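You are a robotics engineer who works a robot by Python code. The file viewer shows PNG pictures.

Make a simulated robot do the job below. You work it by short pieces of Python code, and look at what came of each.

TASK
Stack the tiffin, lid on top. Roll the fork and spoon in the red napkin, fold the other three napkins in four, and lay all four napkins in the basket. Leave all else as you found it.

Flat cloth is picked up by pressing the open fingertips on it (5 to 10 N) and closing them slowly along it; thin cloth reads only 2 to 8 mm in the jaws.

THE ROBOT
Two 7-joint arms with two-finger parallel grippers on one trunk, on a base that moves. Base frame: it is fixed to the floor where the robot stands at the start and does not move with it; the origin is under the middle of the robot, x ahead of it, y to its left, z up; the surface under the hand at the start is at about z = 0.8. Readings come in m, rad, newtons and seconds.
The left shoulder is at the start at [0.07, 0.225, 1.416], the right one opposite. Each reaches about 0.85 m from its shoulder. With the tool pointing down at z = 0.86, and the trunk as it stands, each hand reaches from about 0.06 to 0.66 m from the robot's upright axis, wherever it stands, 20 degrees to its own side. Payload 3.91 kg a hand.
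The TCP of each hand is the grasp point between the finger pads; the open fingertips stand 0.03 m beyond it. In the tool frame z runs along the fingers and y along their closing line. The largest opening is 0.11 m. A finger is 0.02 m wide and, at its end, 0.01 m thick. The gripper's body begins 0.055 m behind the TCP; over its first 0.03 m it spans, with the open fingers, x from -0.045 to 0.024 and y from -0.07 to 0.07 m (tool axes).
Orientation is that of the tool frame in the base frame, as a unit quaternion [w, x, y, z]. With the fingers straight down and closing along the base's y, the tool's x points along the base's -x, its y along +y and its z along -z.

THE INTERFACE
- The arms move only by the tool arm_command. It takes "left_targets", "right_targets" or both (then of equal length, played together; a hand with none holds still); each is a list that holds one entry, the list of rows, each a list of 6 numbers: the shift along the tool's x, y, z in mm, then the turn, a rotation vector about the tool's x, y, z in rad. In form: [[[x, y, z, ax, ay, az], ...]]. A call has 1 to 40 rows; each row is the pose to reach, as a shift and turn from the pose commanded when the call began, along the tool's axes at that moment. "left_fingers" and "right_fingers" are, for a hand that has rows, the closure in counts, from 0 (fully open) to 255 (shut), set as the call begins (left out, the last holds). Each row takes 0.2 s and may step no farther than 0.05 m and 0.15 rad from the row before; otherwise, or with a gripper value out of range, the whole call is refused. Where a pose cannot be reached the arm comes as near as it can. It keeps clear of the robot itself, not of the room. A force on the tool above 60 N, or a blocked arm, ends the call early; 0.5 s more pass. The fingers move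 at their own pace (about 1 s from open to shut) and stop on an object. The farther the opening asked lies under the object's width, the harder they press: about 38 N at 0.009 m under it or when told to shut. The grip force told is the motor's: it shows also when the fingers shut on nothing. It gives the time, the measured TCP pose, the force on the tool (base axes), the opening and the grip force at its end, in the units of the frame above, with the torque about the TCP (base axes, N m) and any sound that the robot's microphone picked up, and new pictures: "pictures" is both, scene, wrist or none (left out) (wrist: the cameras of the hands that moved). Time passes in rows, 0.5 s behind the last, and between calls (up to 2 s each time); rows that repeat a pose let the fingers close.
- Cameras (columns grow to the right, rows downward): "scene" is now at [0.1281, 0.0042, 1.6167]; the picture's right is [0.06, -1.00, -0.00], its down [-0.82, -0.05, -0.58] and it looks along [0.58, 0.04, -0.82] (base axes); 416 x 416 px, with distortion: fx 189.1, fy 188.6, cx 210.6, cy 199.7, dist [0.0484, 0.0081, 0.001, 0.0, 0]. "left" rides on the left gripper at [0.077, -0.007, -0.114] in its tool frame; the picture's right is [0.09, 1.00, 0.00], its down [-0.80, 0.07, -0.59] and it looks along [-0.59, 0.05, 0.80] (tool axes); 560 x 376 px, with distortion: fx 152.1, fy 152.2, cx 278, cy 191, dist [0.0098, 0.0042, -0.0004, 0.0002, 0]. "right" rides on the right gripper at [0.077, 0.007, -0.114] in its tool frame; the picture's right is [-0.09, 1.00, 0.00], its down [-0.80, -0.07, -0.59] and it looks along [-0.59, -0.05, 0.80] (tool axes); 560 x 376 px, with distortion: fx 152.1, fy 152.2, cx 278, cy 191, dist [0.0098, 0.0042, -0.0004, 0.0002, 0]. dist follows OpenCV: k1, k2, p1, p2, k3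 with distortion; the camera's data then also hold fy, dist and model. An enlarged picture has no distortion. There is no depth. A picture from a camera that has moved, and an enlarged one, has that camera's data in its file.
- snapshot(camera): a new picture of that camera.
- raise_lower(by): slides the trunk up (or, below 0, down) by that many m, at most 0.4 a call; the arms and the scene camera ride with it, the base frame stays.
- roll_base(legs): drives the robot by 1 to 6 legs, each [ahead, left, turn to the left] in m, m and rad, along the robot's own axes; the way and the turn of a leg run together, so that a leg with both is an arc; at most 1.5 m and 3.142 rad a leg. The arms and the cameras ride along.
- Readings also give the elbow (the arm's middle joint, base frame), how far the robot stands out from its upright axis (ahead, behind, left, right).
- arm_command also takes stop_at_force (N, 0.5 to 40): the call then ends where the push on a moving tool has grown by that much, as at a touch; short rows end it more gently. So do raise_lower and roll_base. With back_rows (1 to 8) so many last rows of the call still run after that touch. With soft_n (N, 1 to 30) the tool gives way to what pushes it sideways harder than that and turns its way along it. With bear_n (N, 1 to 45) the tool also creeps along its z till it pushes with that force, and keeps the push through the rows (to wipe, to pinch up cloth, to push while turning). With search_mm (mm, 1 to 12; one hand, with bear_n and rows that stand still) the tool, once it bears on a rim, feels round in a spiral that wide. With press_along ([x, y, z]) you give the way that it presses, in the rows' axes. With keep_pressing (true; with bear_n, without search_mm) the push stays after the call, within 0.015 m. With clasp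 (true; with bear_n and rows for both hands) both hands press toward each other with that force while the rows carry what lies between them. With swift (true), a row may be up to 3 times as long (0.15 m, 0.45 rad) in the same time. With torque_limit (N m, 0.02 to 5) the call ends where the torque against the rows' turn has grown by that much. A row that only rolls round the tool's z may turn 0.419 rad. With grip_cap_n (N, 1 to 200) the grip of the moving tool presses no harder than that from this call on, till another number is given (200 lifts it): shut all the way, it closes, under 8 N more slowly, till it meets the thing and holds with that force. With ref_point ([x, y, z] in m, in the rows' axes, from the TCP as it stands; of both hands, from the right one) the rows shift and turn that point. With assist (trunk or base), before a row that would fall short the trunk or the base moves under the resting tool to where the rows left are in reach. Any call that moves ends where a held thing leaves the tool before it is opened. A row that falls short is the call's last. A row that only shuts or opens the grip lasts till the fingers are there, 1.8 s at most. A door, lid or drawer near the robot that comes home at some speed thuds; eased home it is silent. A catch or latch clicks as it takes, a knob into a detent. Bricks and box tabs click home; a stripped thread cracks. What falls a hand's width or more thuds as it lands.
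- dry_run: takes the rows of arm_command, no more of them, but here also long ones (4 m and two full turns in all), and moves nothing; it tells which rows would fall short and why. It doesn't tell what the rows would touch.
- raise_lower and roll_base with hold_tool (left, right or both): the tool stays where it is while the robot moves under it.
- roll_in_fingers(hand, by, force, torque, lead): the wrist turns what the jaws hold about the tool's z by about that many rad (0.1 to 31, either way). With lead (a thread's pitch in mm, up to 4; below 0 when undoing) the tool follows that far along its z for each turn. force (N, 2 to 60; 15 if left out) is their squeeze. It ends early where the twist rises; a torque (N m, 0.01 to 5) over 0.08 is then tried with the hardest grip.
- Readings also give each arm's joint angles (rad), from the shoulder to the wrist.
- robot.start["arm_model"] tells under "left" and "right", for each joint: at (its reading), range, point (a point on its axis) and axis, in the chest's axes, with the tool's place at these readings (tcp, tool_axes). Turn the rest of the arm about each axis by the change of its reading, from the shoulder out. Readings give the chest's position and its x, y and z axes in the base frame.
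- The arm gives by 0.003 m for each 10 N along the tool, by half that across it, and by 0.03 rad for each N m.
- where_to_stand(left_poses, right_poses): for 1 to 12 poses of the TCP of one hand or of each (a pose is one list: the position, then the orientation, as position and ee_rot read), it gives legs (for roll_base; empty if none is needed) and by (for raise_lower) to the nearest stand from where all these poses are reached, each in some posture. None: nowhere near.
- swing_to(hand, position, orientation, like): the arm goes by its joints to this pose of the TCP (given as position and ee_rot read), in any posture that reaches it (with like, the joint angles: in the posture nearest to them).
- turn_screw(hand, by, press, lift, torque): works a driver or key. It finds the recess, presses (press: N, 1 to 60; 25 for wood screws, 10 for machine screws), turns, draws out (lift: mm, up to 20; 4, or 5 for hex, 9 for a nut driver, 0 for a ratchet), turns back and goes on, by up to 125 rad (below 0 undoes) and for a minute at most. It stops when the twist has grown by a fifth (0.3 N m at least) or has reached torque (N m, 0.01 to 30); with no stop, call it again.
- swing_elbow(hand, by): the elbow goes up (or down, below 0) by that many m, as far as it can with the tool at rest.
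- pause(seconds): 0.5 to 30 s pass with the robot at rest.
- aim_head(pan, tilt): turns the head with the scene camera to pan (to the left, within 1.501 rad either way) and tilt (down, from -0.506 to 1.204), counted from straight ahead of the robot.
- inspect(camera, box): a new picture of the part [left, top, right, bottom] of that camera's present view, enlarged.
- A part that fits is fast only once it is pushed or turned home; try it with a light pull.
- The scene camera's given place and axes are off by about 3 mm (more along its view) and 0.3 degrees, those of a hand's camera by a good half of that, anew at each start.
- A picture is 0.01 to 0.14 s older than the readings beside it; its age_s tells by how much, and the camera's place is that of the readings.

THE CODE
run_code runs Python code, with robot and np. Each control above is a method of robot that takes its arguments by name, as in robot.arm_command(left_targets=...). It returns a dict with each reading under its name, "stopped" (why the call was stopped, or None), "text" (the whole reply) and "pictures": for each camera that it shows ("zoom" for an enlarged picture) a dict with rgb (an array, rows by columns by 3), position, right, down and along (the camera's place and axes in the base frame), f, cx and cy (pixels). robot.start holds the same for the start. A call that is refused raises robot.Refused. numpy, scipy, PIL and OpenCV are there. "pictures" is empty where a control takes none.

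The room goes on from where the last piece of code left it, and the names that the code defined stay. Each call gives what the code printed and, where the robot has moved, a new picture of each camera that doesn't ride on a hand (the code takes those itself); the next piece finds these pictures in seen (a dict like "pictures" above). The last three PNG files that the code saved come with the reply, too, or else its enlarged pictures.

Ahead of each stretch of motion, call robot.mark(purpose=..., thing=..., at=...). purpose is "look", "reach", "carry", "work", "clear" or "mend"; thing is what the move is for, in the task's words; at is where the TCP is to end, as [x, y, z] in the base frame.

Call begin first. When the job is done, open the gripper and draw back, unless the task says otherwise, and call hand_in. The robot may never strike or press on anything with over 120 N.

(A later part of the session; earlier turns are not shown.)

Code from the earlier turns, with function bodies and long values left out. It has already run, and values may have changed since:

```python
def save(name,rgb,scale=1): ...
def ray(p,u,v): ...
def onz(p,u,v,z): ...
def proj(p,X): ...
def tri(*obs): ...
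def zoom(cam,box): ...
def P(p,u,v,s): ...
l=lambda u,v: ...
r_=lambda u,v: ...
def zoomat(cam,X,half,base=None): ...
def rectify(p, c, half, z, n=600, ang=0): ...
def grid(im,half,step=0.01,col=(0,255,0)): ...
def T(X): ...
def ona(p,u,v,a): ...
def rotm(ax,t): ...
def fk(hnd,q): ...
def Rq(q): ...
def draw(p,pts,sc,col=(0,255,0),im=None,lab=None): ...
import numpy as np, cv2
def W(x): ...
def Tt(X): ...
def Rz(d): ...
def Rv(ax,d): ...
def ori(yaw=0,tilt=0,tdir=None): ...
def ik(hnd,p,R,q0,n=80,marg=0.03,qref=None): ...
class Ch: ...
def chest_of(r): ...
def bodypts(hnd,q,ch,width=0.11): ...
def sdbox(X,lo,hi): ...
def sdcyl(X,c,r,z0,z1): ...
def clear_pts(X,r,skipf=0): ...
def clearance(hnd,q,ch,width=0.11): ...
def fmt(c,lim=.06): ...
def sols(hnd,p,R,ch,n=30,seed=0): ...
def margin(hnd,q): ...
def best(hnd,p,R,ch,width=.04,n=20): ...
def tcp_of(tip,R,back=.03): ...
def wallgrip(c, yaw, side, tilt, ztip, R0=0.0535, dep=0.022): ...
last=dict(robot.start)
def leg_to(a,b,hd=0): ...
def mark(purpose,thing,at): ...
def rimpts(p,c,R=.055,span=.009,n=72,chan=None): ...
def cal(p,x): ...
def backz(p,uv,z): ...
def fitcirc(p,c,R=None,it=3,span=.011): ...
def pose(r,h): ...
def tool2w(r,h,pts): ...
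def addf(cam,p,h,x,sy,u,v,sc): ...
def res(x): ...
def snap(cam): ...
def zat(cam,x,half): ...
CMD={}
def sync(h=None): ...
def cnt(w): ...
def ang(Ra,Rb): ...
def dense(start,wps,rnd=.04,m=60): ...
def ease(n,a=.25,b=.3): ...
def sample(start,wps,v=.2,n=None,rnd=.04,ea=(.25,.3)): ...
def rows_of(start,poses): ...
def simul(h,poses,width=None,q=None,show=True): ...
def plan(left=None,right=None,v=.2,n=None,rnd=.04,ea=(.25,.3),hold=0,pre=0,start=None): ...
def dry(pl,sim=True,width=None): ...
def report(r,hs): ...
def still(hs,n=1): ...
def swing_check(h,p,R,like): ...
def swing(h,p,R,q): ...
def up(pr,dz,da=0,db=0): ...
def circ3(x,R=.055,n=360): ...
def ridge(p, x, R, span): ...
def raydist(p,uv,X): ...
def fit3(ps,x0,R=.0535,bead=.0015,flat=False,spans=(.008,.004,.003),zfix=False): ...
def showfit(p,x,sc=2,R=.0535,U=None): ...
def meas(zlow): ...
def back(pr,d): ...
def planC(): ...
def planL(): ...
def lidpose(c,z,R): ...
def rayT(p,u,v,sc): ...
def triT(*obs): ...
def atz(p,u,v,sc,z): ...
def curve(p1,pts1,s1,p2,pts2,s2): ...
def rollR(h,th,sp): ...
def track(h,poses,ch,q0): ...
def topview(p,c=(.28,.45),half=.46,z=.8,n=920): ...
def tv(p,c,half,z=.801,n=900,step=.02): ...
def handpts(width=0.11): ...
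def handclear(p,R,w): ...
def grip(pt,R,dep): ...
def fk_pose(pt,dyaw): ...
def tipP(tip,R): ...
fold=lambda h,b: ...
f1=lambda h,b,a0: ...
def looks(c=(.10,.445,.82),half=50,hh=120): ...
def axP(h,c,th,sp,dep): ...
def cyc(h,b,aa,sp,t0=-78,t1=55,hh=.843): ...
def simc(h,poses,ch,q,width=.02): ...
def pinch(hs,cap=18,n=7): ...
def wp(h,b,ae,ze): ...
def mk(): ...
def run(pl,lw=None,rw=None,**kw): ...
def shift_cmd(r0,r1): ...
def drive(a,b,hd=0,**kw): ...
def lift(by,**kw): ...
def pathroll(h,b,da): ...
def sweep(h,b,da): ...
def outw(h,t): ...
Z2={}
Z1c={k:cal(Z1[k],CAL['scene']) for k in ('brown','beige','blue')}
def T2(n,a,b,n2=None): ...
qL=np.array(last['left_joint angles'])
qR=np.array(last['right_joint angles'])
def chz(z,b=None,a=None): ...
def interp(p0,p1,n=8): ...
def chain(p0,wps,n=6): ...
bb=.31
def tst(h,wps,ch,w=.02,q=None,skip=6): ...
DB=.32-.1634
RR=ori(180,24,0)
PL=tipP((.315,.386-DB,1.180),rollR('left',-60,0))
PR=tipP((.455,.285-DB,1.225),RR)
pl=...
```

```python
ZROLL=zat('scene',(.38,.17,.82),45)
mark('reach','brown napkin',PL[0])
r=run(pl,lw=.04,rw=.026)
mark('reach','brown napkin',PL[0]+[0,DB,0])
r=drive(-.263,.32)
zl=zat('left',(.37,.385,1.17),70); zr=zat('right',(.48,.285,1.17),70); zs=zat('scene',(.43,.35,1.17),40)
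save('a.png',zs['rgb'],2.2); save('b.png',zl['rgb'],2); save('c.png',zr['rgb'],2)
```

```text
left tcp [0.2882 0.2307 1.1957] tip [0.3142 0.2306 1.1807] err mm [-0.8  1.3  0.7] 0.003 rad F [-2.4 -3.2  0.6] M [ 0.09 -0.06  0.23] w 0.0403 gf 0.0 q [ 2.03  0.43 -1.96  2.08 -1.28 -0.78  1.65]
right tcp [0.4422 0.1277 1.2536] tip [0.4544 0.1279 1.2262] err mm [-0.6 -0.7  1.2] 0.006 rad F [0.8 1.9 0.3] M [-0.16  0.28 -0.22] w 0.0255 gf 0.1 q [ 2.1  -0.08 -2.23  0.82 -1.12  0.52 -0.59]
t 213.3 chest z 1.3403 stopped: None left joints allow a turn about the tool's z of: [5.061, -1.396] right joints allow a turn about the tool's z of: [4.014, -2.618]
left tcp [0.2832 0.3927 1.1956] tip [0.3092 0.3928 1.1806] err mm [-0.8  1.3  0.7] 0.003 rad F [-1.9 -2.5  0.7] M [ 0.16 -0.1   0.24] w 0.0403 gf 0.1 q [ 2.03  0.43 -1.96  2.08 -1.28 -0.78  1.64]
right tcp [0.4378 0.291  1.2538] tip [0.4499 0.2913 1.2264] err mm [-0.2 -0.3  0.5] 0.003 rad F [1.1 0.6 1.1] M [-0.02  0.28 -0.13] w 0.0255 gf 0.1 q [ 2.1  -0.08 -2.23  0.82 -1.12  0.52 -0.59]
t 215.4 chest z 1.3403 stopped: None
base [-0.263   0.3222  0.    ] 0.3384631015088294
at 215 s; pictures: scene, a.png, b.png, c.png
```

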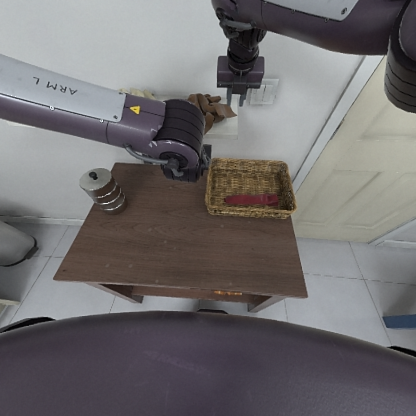

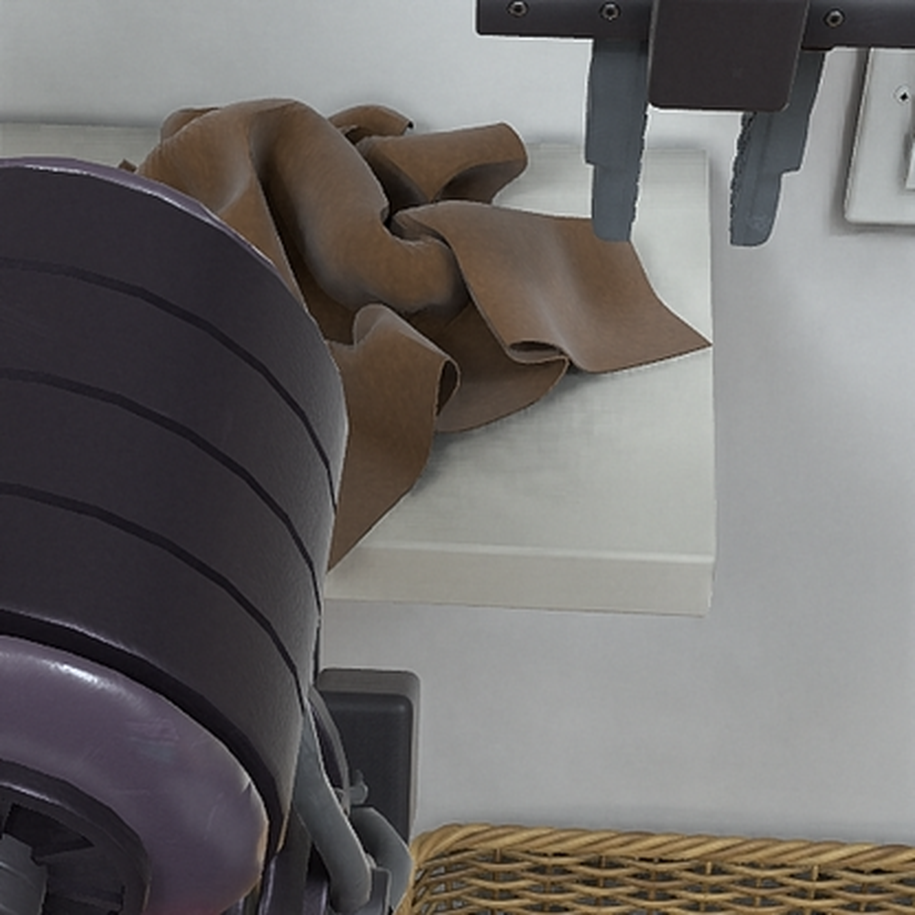

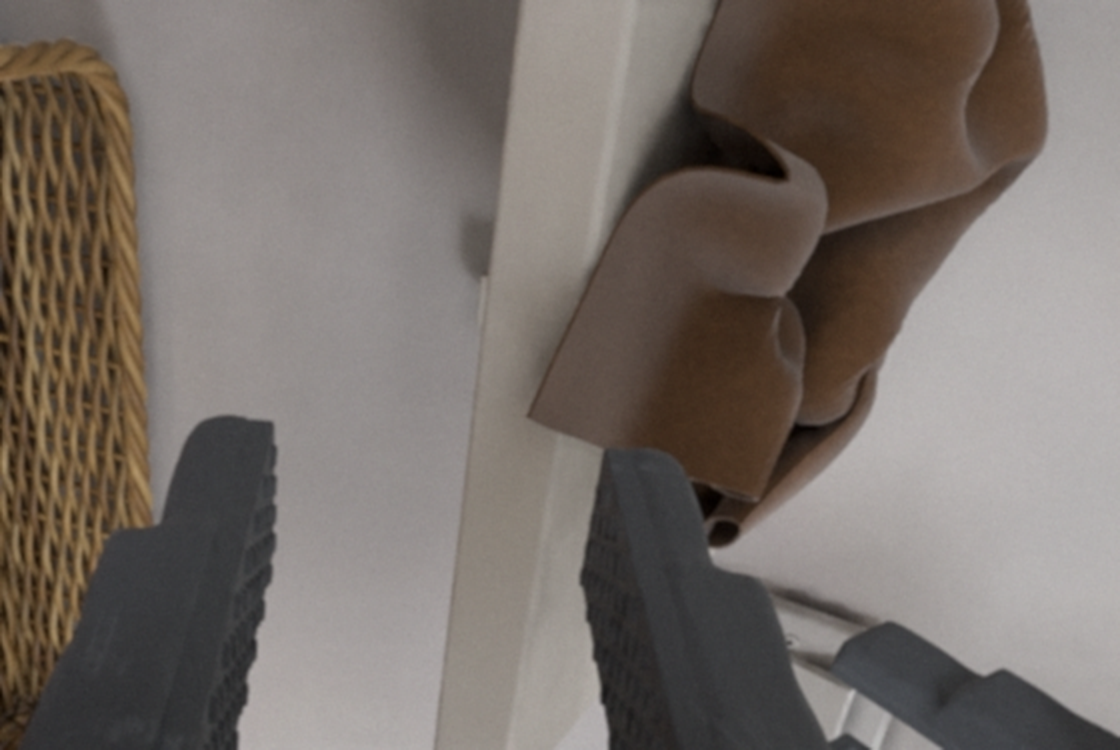

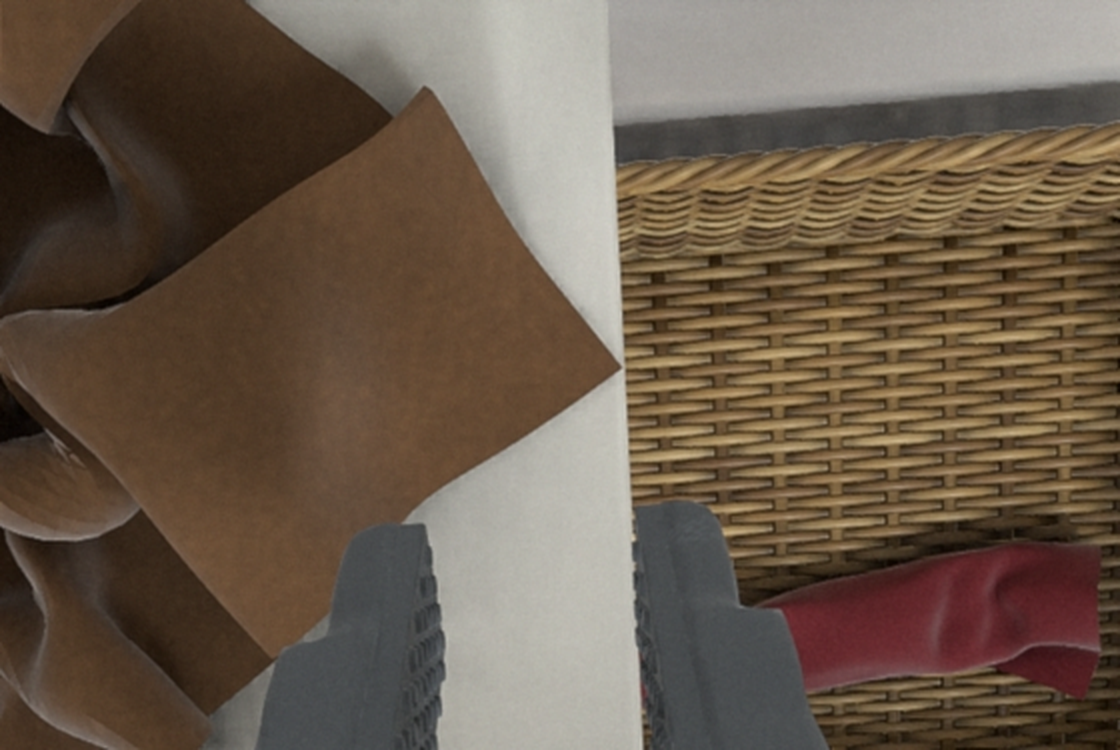

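```python
print('right corner',triT((zs,711,345,2.2),(zr,620,367,2)), atz(zr,620,367,2,1.169))
print('front corner',triT((zl,528,415,2),(Z2['brown'],437,766,2.4),(Z1c['brown'],567,840,2.4)),triT((zl,528,415,2),(Z1c['brown'],567,840,2.4)))
print('shelf corner (scene now+Z2)',triT((zs,716,556,2.2),(Z2['brown'],885,746,2.4)), atz(zs,716,556,2.2,1.1675))
for u,v in ((622,20),(597,220),(555,450),(520,720)):
    o,d=rayT(zl,u,v,2); print('edge top @a=.379',o+d*(.379-o[0])/d[0])
for u,v in ((520,10),(487,280),(440,700)):
    o,d=rayT(zl,u,v,2); print('edge bottom @a=.379',o+d*(.379-o[0])/d[0])
print('right edge',[atz(zr,u,v,2,1.168) for u,v in ((608,10),(622,360),(630,500))])
print('hem pts',triT((zs,590,373,2.2),(zr,425,500,2)),triT((zs,630,243,2.2),(zr,428,87,2)))
save('a.png',tv(zr,(.48,.30),.06,z=1.169,step=.01))
```

```text
right corner (array([0.4802, 0.2753, 1.17  ]), [0.0008, 0.0008]) [0.4802 0.2745 1.169 ]
front corner (array([0.3592, 0.3831, 1.1697]), [0.0005, 0.0002, 0.0006]) (array([0.3575, 0.3839, 1.1708]), [0.0004, 0.0004])
shelf corner (scene now+Z2) (array([0.3813, 0.2757, 1.1677]), [0.0002, 0.0002]) [0.3818 0.2756 1.1675]
edge top @a=.379 [0.379  0.4408 1.1676]
edge top @a=.379 [0.379  0.4109 1.1689]
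edge top @a=.379 [0.379 0.368 1.168]
edge top @a=.379 [0.379  0.3033 1.17  ]
edge bottom @a=.379 [0.379  0.4396 1.1501]
edge bottom @a=.379 [0.379  0.3959 1.1497]
edge bottom @a=.379 [0.379  0.2996 1.1501]
right edge [array([0.5363, 0.2734, 1.168 ]), array([0.4814, 0.274 , 1.168 ]), array([0.4576, 0.2739, 1.168 ])]
hem pts (array([0.4602, 0.3109, 1.1715]), [0.001, 0.001]) (array([0.5247, 0.3022, 1.176 ]), [0.001, 0.001])
at 215 s; pictures: a.png
```

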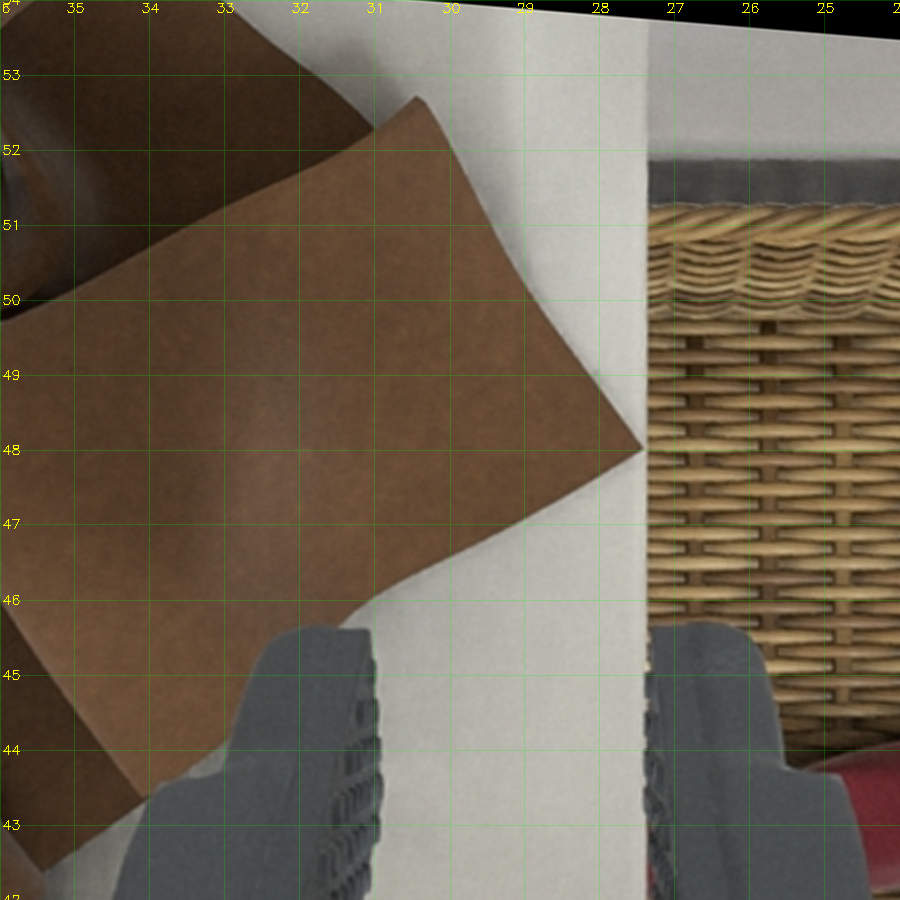

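```python
GL=tipP((.377,.386,1.1715),rollR('left',-60,0)); GR=tipP((.4865,.292,1.177),RR)
pl=plan(left=[up(GL,.001,-.03),GL],right=[back(GR,.02),GR],n=7,rnd=.015)
t=dry(pl,width=.04)
if 'every' in t:
    mark('reach','brown napkin',GL[0])
    r=run(pl)
    zl=zat('left',(.37,.385,1.17),60); zr=zat('right',(.48,.29,1.17),60); zs=zat('scene',(.45,.32,1.17),35)
    save('a.png',zs['rgb'],2.2); save('b.png',zl['rgb'],2); save('c.png',zr['rgb'],2)
```

```text
sim left 7 rows err 0.0001 margin 0.23 {'shelf': 0.011} q [ 1.97  0.41 -2.01  1.83 -1.   -0.75  1.33]
 sim right 7 rows err 0.0001 margin 0.13 {'shelf': 0.004} q [ 1.89 -0.25 -2.44  0.45 -1.02  0.68 -0.62]
 dry: every row is in reach
left tcp [0.3503 0.3851 1.1873] tip [0.3763 0.385  1.1723] err mm [-0.7 -0.9  0.8] 0.005 rad F [-1.9 -1.8  2.2] M [-0.03  0.16  0.19] w 0.0403 gf 0.1 q [ 1.98  0.42 -2.    1.86 -1.02 -0.75  1.35]
right tcp [0.4745 0.2897 1.2058] tip [0.4867 0.2898 1.1784] err mm [ 0.2 -2.3  1.4] 0.005 rad F [1.2 1.2 1.1] M [-0.04  0.31 -0.13] w 0.0255 gf 0.2 q [ 1.91 -0.22 -2.34  0.49 -1.07  0.59 -0.67]
t 217.8 chest z 1.3411 stopped: None left joints allow a turn about the tool's z of: [4.712, -5.236] right joints allow a turn about the tool's z of: [1.745, -2.618]
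at 218 s; pictures: scene, a.png, b.png, c.png
```

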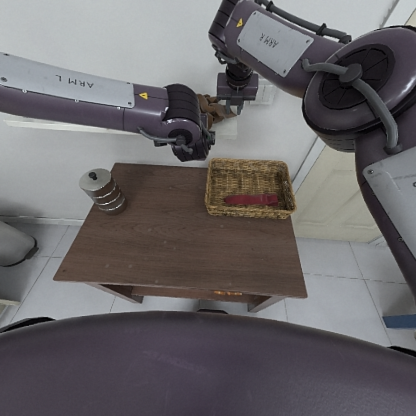

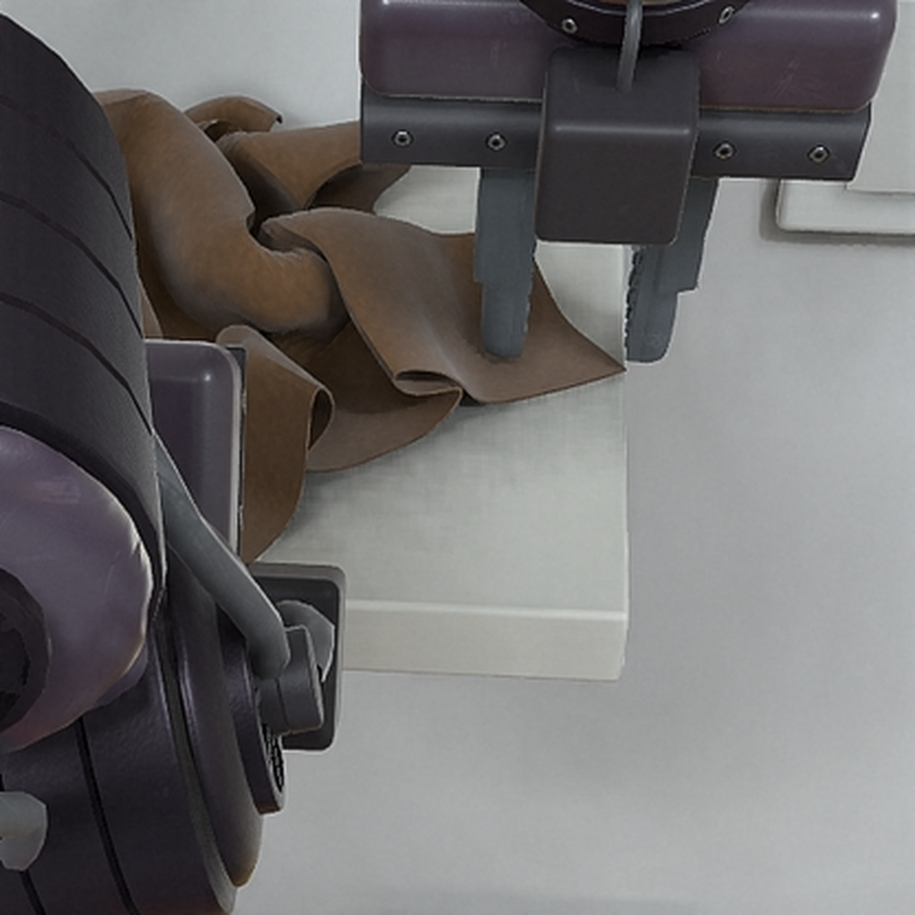

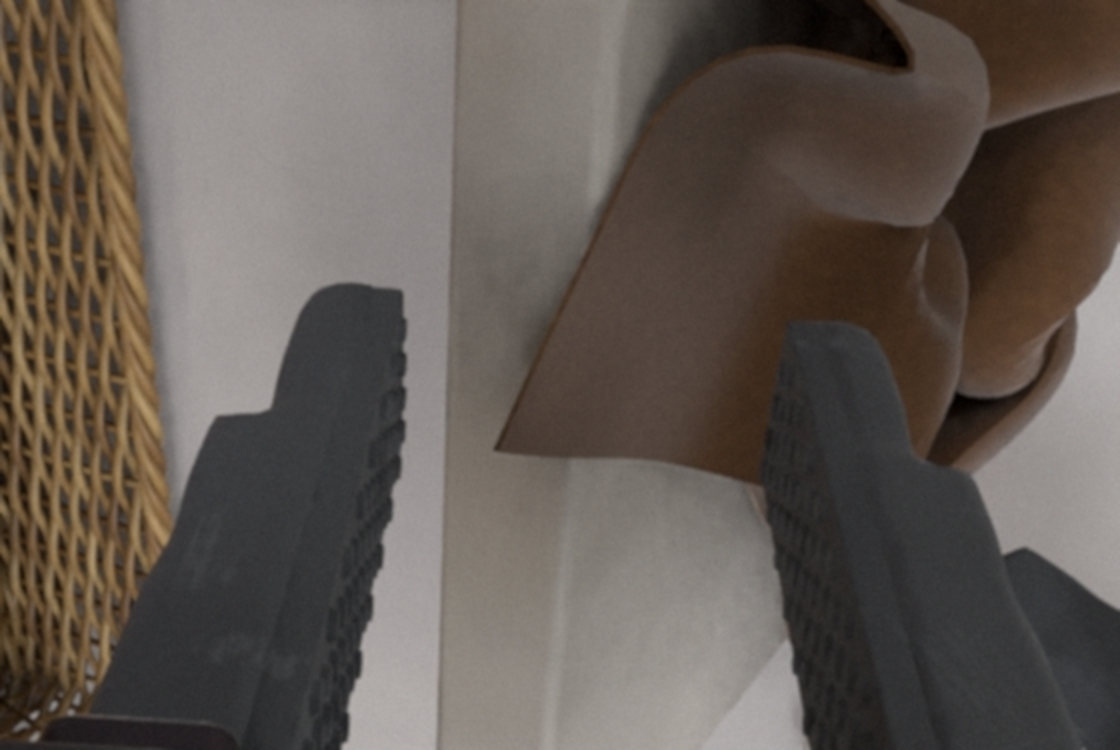

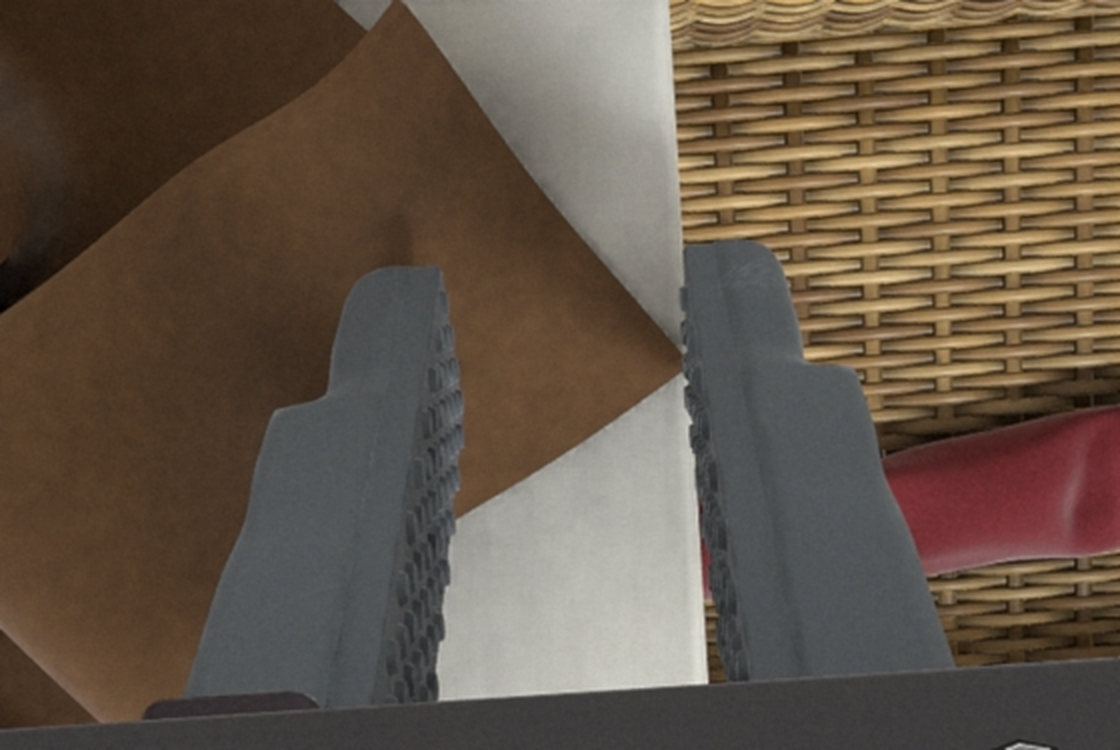

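```python
mark('reach','brown napkin',GR[0])
g2=(CMD['right'][0]+[0.0,.0048,-.003],CMD['right'][1])
pl={'left':still(['left'],5)['left'],'right':interp(CMD['right'],g2,2)+[g2]*3}
r=run(pl,lw=0,grip_cap_n=22)
r=pinch(['right'],cap=22)
zl=zat('left',(.37,.385,1.17),60); zr=zat('right',(.48,.29,1.17),60); zs=zat('scene',(.45,.32,1.17),35)
save('a.png',zs['rgb'],2.2); save('b.png',zl['rgb'],2); save('c.png',zr['rgb'],2)
```

```text
left tcp [0.35   0.3852 1.1875] tip [0.376  0.3851 1.1726] err mm [-0.6 -0.3  0.5] 0.004 rad F [-1.6 -1.8  1.2] M [0.1  0.03 0.13] w 0.0195 gf 0.2 q [ 1.98  0.42 -2.01  1.86 -1.01 -0.76  1.35]
right tcp [0.4743 0.2954 1.2027] tip [0.4866 0.2955 1.1753] err mm [-0.  -0.   0.5] 0.005 rad F [ 1.7 -1.3  1.7] M [0.29 0.38 0.04] w 0.0255 gf 0.0 q [ 1.89 -0.24 -2.35  0.46 -1.07  0.6  -0.67]
t 219.3 chest z 1.3411 stopped: None left joints allow a turn about the tool's z of: [4.712, -5.236] right joints allow a turn about the tool's z of: [1.047, -2.618]
right tcp [0.4753 0.2946 1.2024] tip [0.4877 0.2948 1.1751] err mm [ 0.9 -0.8  0.2] 0.010 rad F [ 0.3 -0.1  7.8] M [0.24 0.26 0.02] w 0.0255 gf 0.0 q [ 1.88 -0.25 -2.37  0.44 -1.06  0.62 -0.66]
t 221.0 chest z 1.3412 stopped: None right joints allow a turn about the tool's z of: [1.222, -2.618]
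  (synced right )
right tcp [0.4758 0.2949 1.2024] tip [0.4881 0.2951 1.175 ] err mm [0.5 0.3 0. ] 0.004 rad F [1.2 1.  8.4] M [0.03 0.16 0.01] w 0.0016 gf 21.8 q [ 1.88 -0.25 -2.38  0.42 -1.06  0.64 -0.66]
t 223.6 chest z 1.3412 stopped: None right joints allow a turn about the tool's z of: [1.222, -2.618]
  (synced right )
at 224 s; pictures: scene, a.png, b.png, c.png
```

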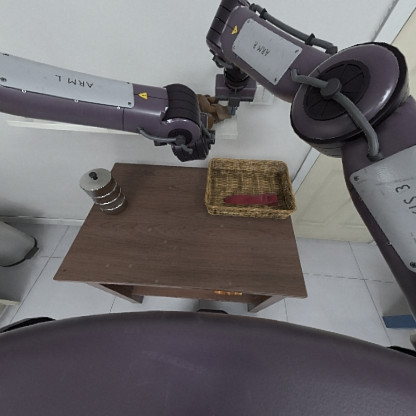

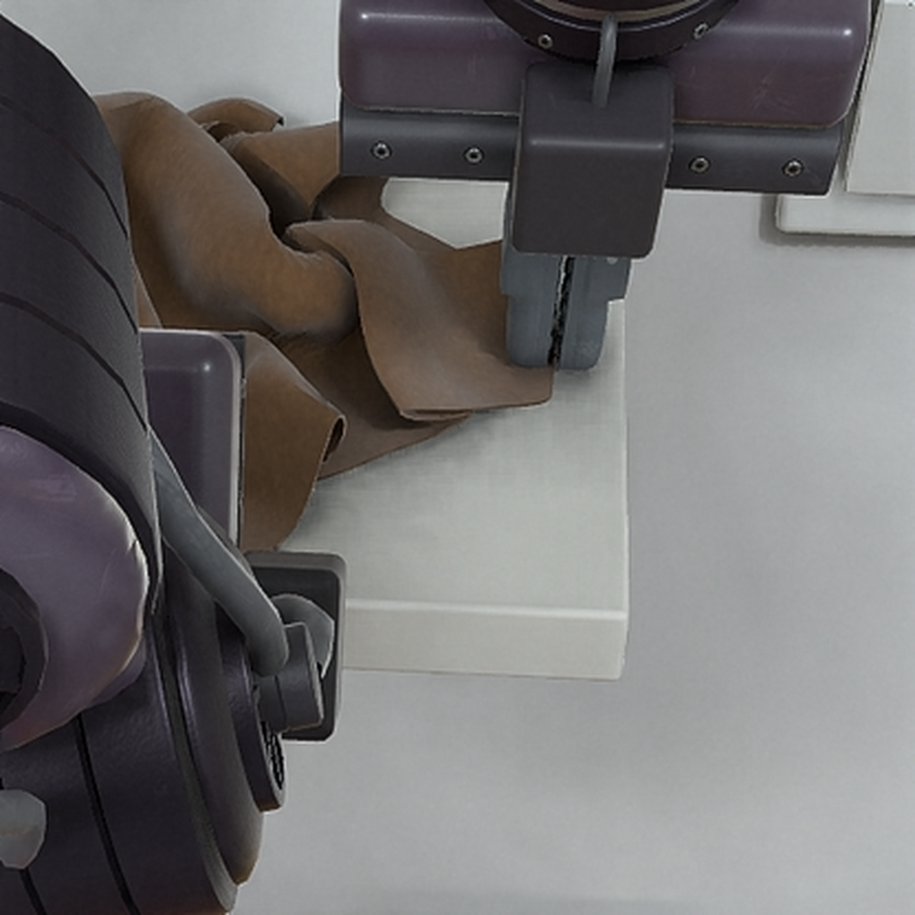

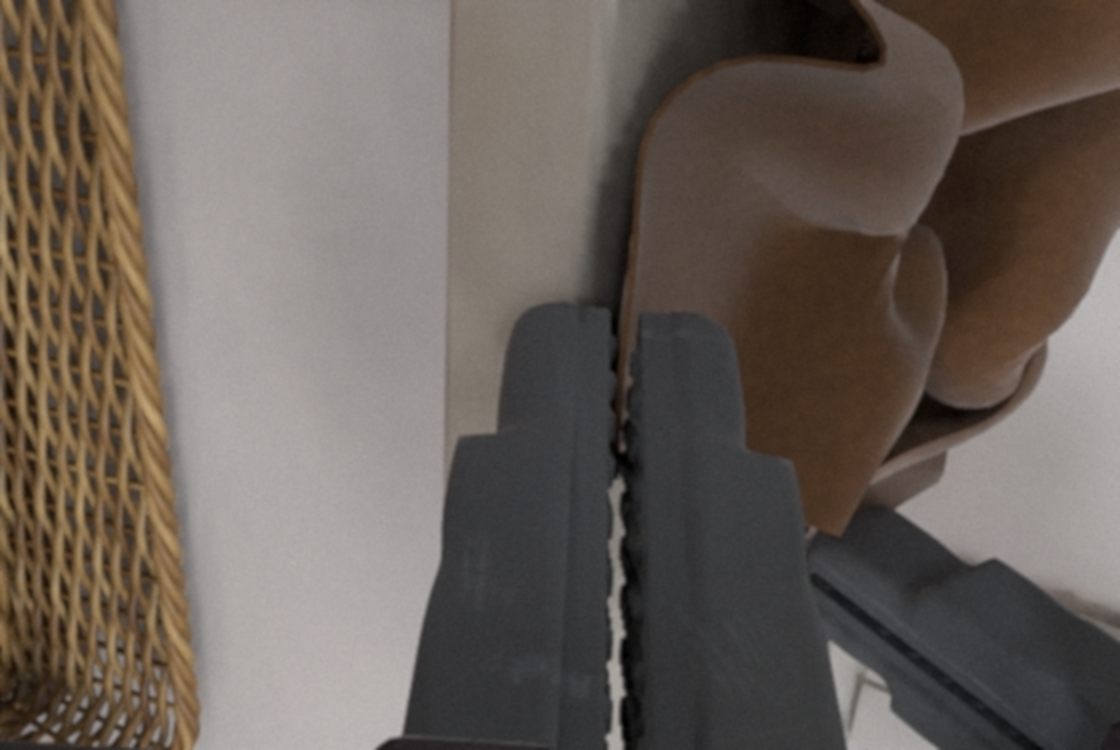

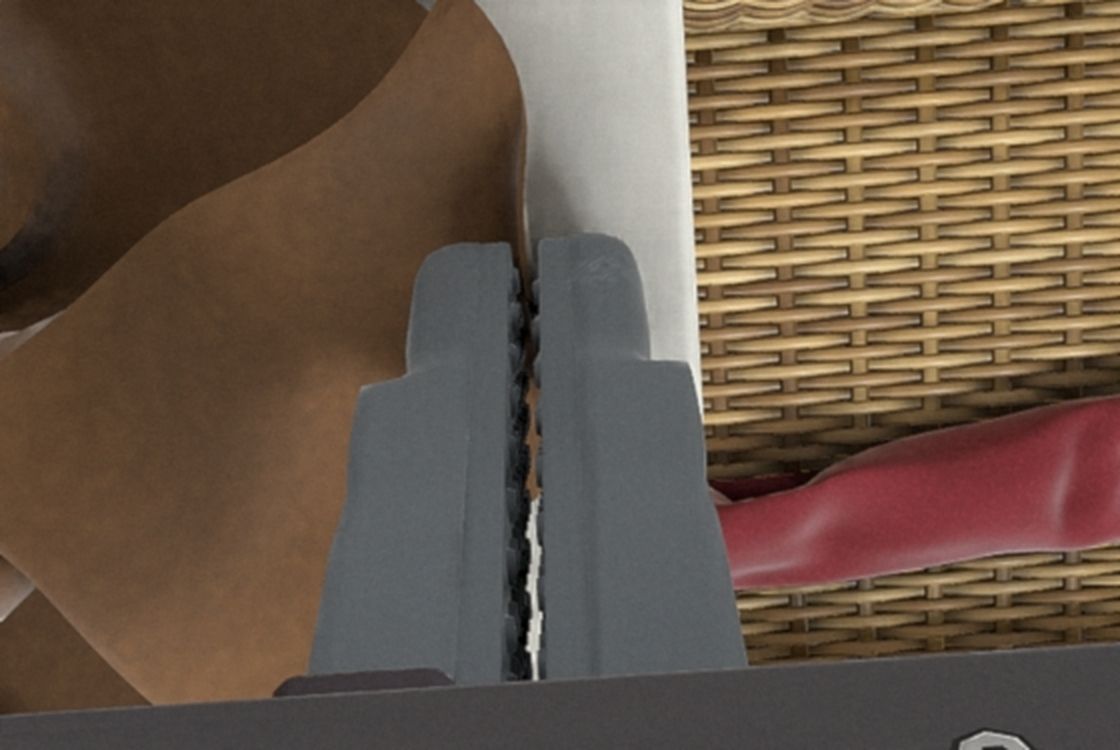

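```python
print(last['left_grip_width'],last['right_grip_width'])
HL=tipP((.17,.42,1.14),rollR('left',-15,30)); HR=tipP((.17,.22,1.14),rollR('right',-15,15))
L=[tipP((.36,.388,1.20),rollR('left',-56,3)),tipP((.29,.40,1.235),rollR('left',-45,12)),tipP((.21,.415,1.20),rollR('left',-27,24)),HL]
Rw=[tipP((.465,.28,1.215),ori(172,26,0)),tipP((.35,.235,1.245),Rv([0,1,0],-28)@ori(135,4)),tipP((.23,.222,1.205),Rv([0,1,0],-22)@ori(102,10)),HR]
pl=plan(left=L,right=Rw,v=.16)
t=dry(pl,width=.003)
tip=lambda pr:pr[0]+pr[1][:,2]*.03
print([round(float(np.linalg.norm(tip(a)-tip(b))),3) for a,b in zip(pl['left'],pl['right'])])
```

```text
0.0018 0.0016
 sim left 23 rows err 0.0002 margin 0.27 {'shelf': 0.008} q [ 1.98  1.11 -1.86  2.24 -0.93  0.18  1.15]
 sim right 23 rows err 0.0001 margin 0.07 {'shelf': 0.01} q [ 1.88  0.9  -1.64  2.21 -1.28  0.07  1.32]
 dry: every row is in reach
[0.144, 0.146, 0.148, 0.151, 0.155, 0.161, 0.167, 0.173, 0.179, 0.185, 0.189, 0.191, 0.192, 0.193, 0.195, 0.197, 0.198, 0.198, 0.199, 0.199, 0.199, 0.2, 0.2]
at 224 s; pictures: scene
```

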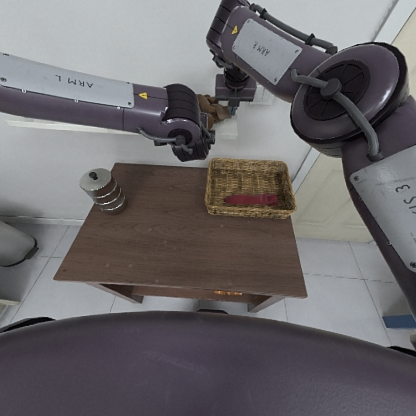

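```python
mark('carry','brown napkin',HL[0])
r=run(pl)
def hang(c=(.17,.32,1.0),hf=75):
    zs=zat('scene',c,hf); zl=snap('left'); zr=snap('right')
    save('a.png',zs['rgb'],2.2); save('b.png',zl['rgb'],2); save('c.png',zr['rgb'],2); return zs,zl,zr
zs,zl,zr=hang()
```

```text
left tcp [0.1632 0.4346 1.1657] tip [0.17   0.4198 1.1405] err mm [-0.1 -0.4  0.6] 0.008 rad F [0.3 1.2 0.2] M [-0.21  0.01 -0.09] w 0.0016 gf 23.6 q [ 1.96  1.12 -1.83  2.26 -0.95  0.17  1.15]
right tcp [0.1629 0.2122 1.1648] tip [0.1702 0.2199 1.1368] err mm [ 0.4 -0.  -3.2] 0.006 rad F [ 0.8 -1.   0.3] M [0.25 0.11 0.16] w 0.0016 gf 21.7 q [ 2.07  0.88 -1.85  2.24 -1.15  0.11  1.36]
t 229.3 chest z 1.3402 stopped: None left joints allow a turn about the tool's z of: [4.189, -1.745] right joints allow a turn about the tool's z of: [1.571, -4.538]
at 231 s; pictures: scene, a.png, b.png, c.png
```

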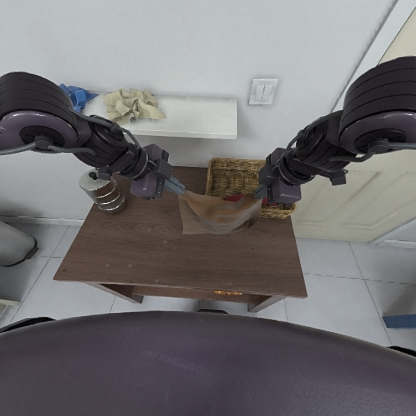

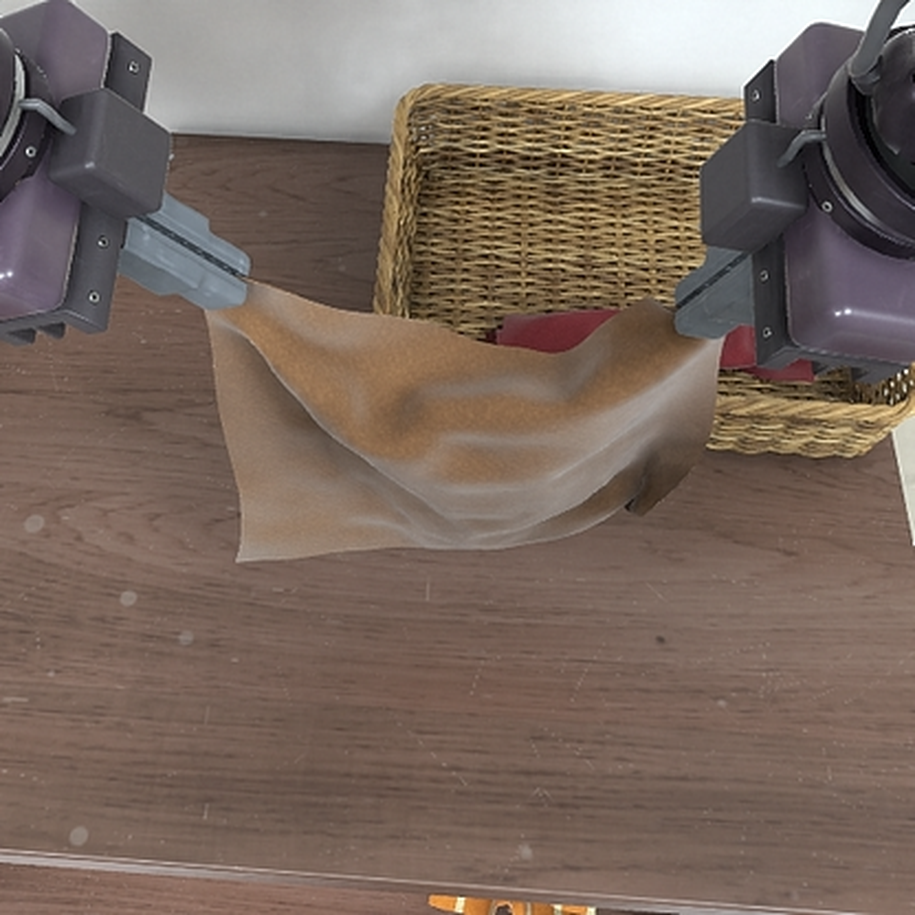

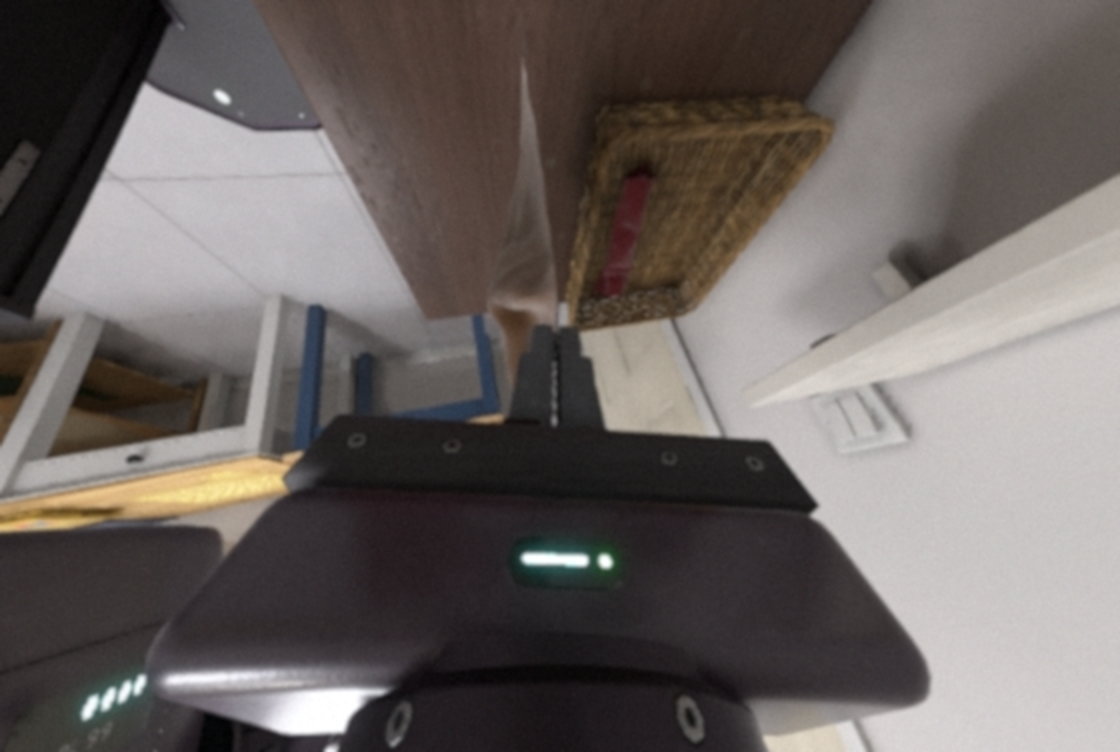

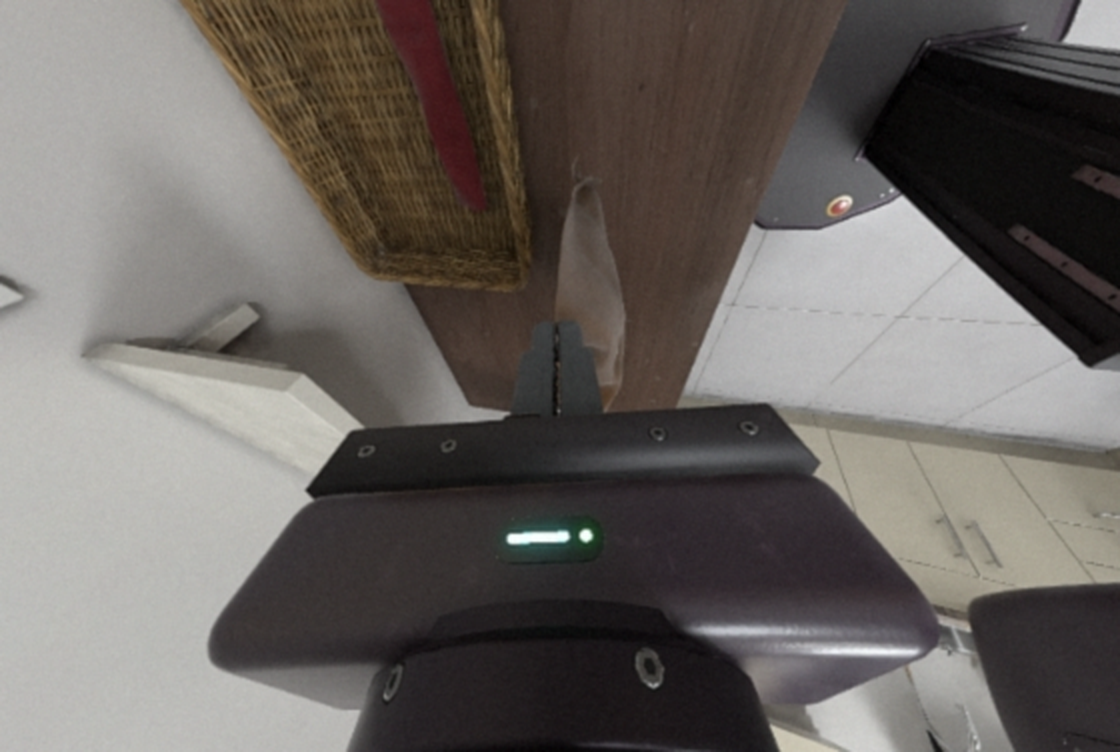

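```python
Xbl,e=triT((zs,237,562,2.2),(zl,523,55,2)); print('bottom left',Xbl,e,np.linalg.norm(Xbl-[.17,.42,1.1405]))
Xk,e=triT((zs,635,512,2.2),(zr,580,180,2)); print('kink',Xk,e)
z1=zat('scene',Xk,30); z2=zat('right',Xk,45); z3=zat('left',Xk,70)
save('a.png',z1['rgb'],2.2); save('b.png',z2['rgb'],2); save('c.png',z3['rgb'],2)
```

```text
bottom left [0.182  0.4401 0.8709] [0.0214, 0.0214] 0.2705742276508129
kink [0.1922 0.2138 0.9218] [0.0069, 0.0069]
at 232 s; pictures: a.png, b.png, c.png
```

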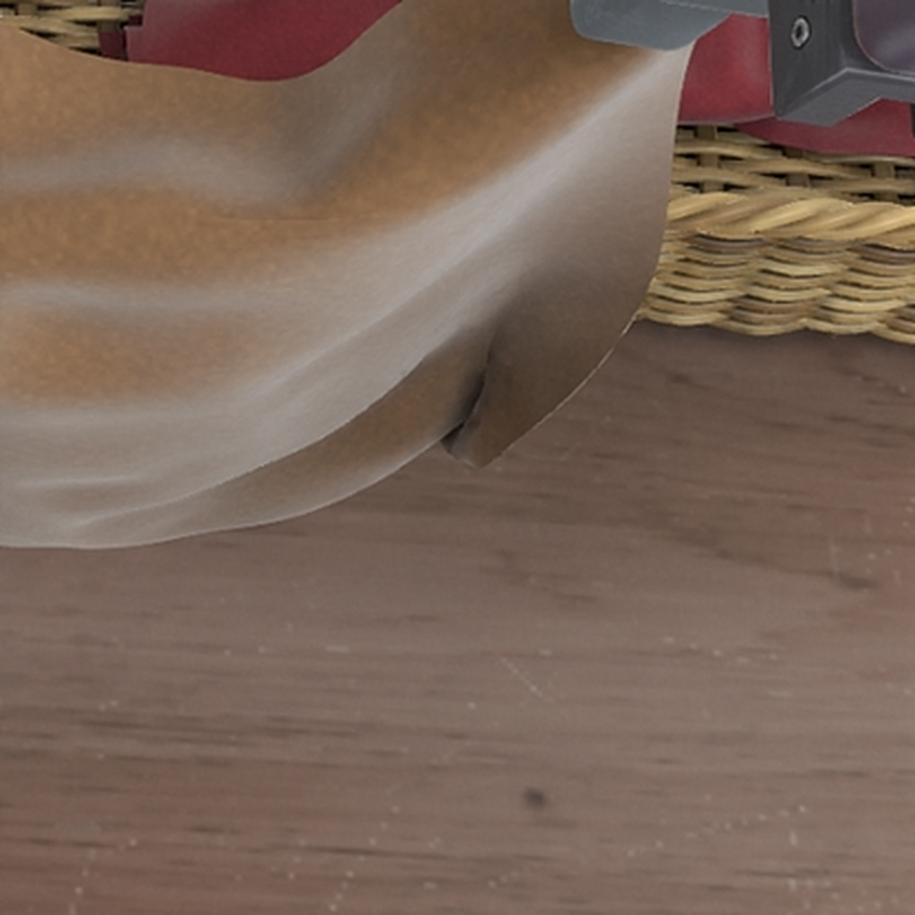

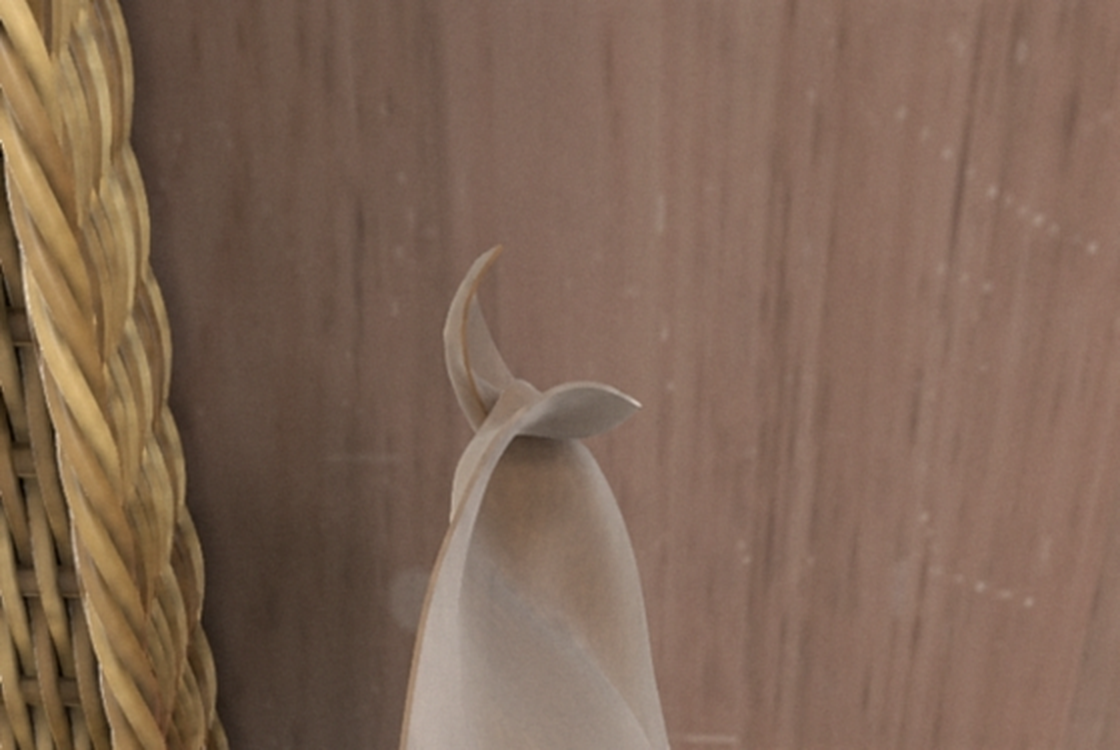

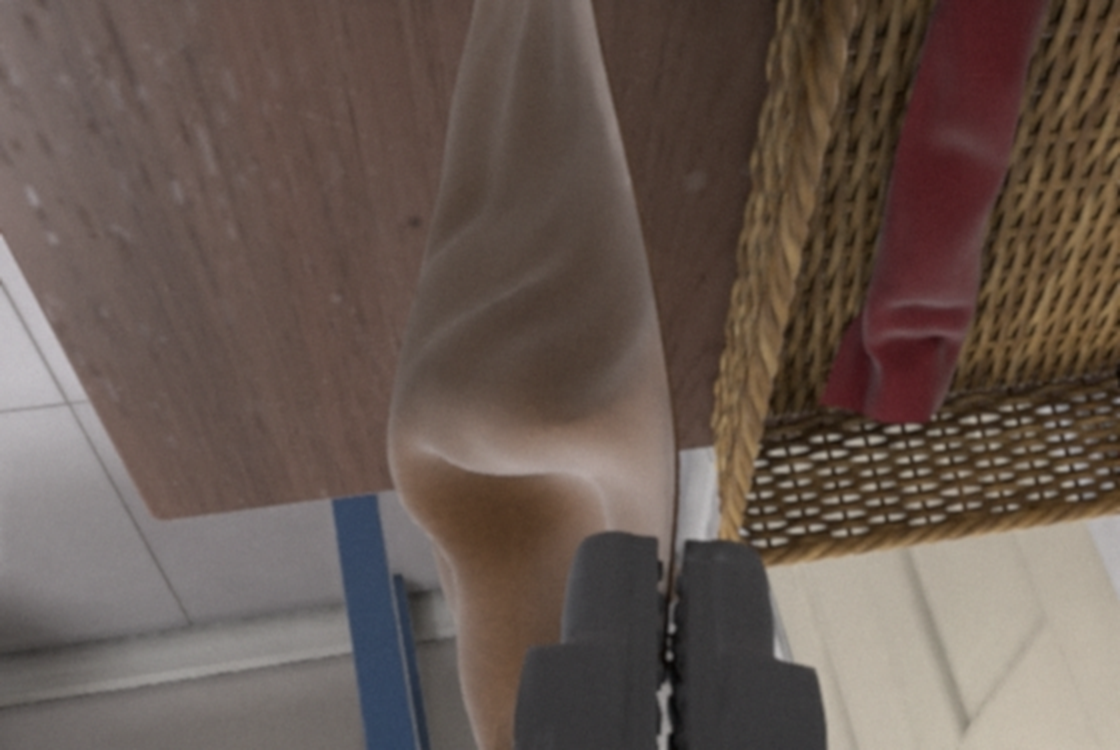

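```python
zs=zat('scene',(.17,.32,1.0),55); z2=zat('right',Xk,25); z3=zat('left',(.18,.42,.88),60)
save('a.png',zs['rgb'],2.4); save('b.png',z2['rgb'],2); save('c.png',z3['rgb'],2)
```

```text
at 232 s; pictures: a.png, b.png, c.png
```

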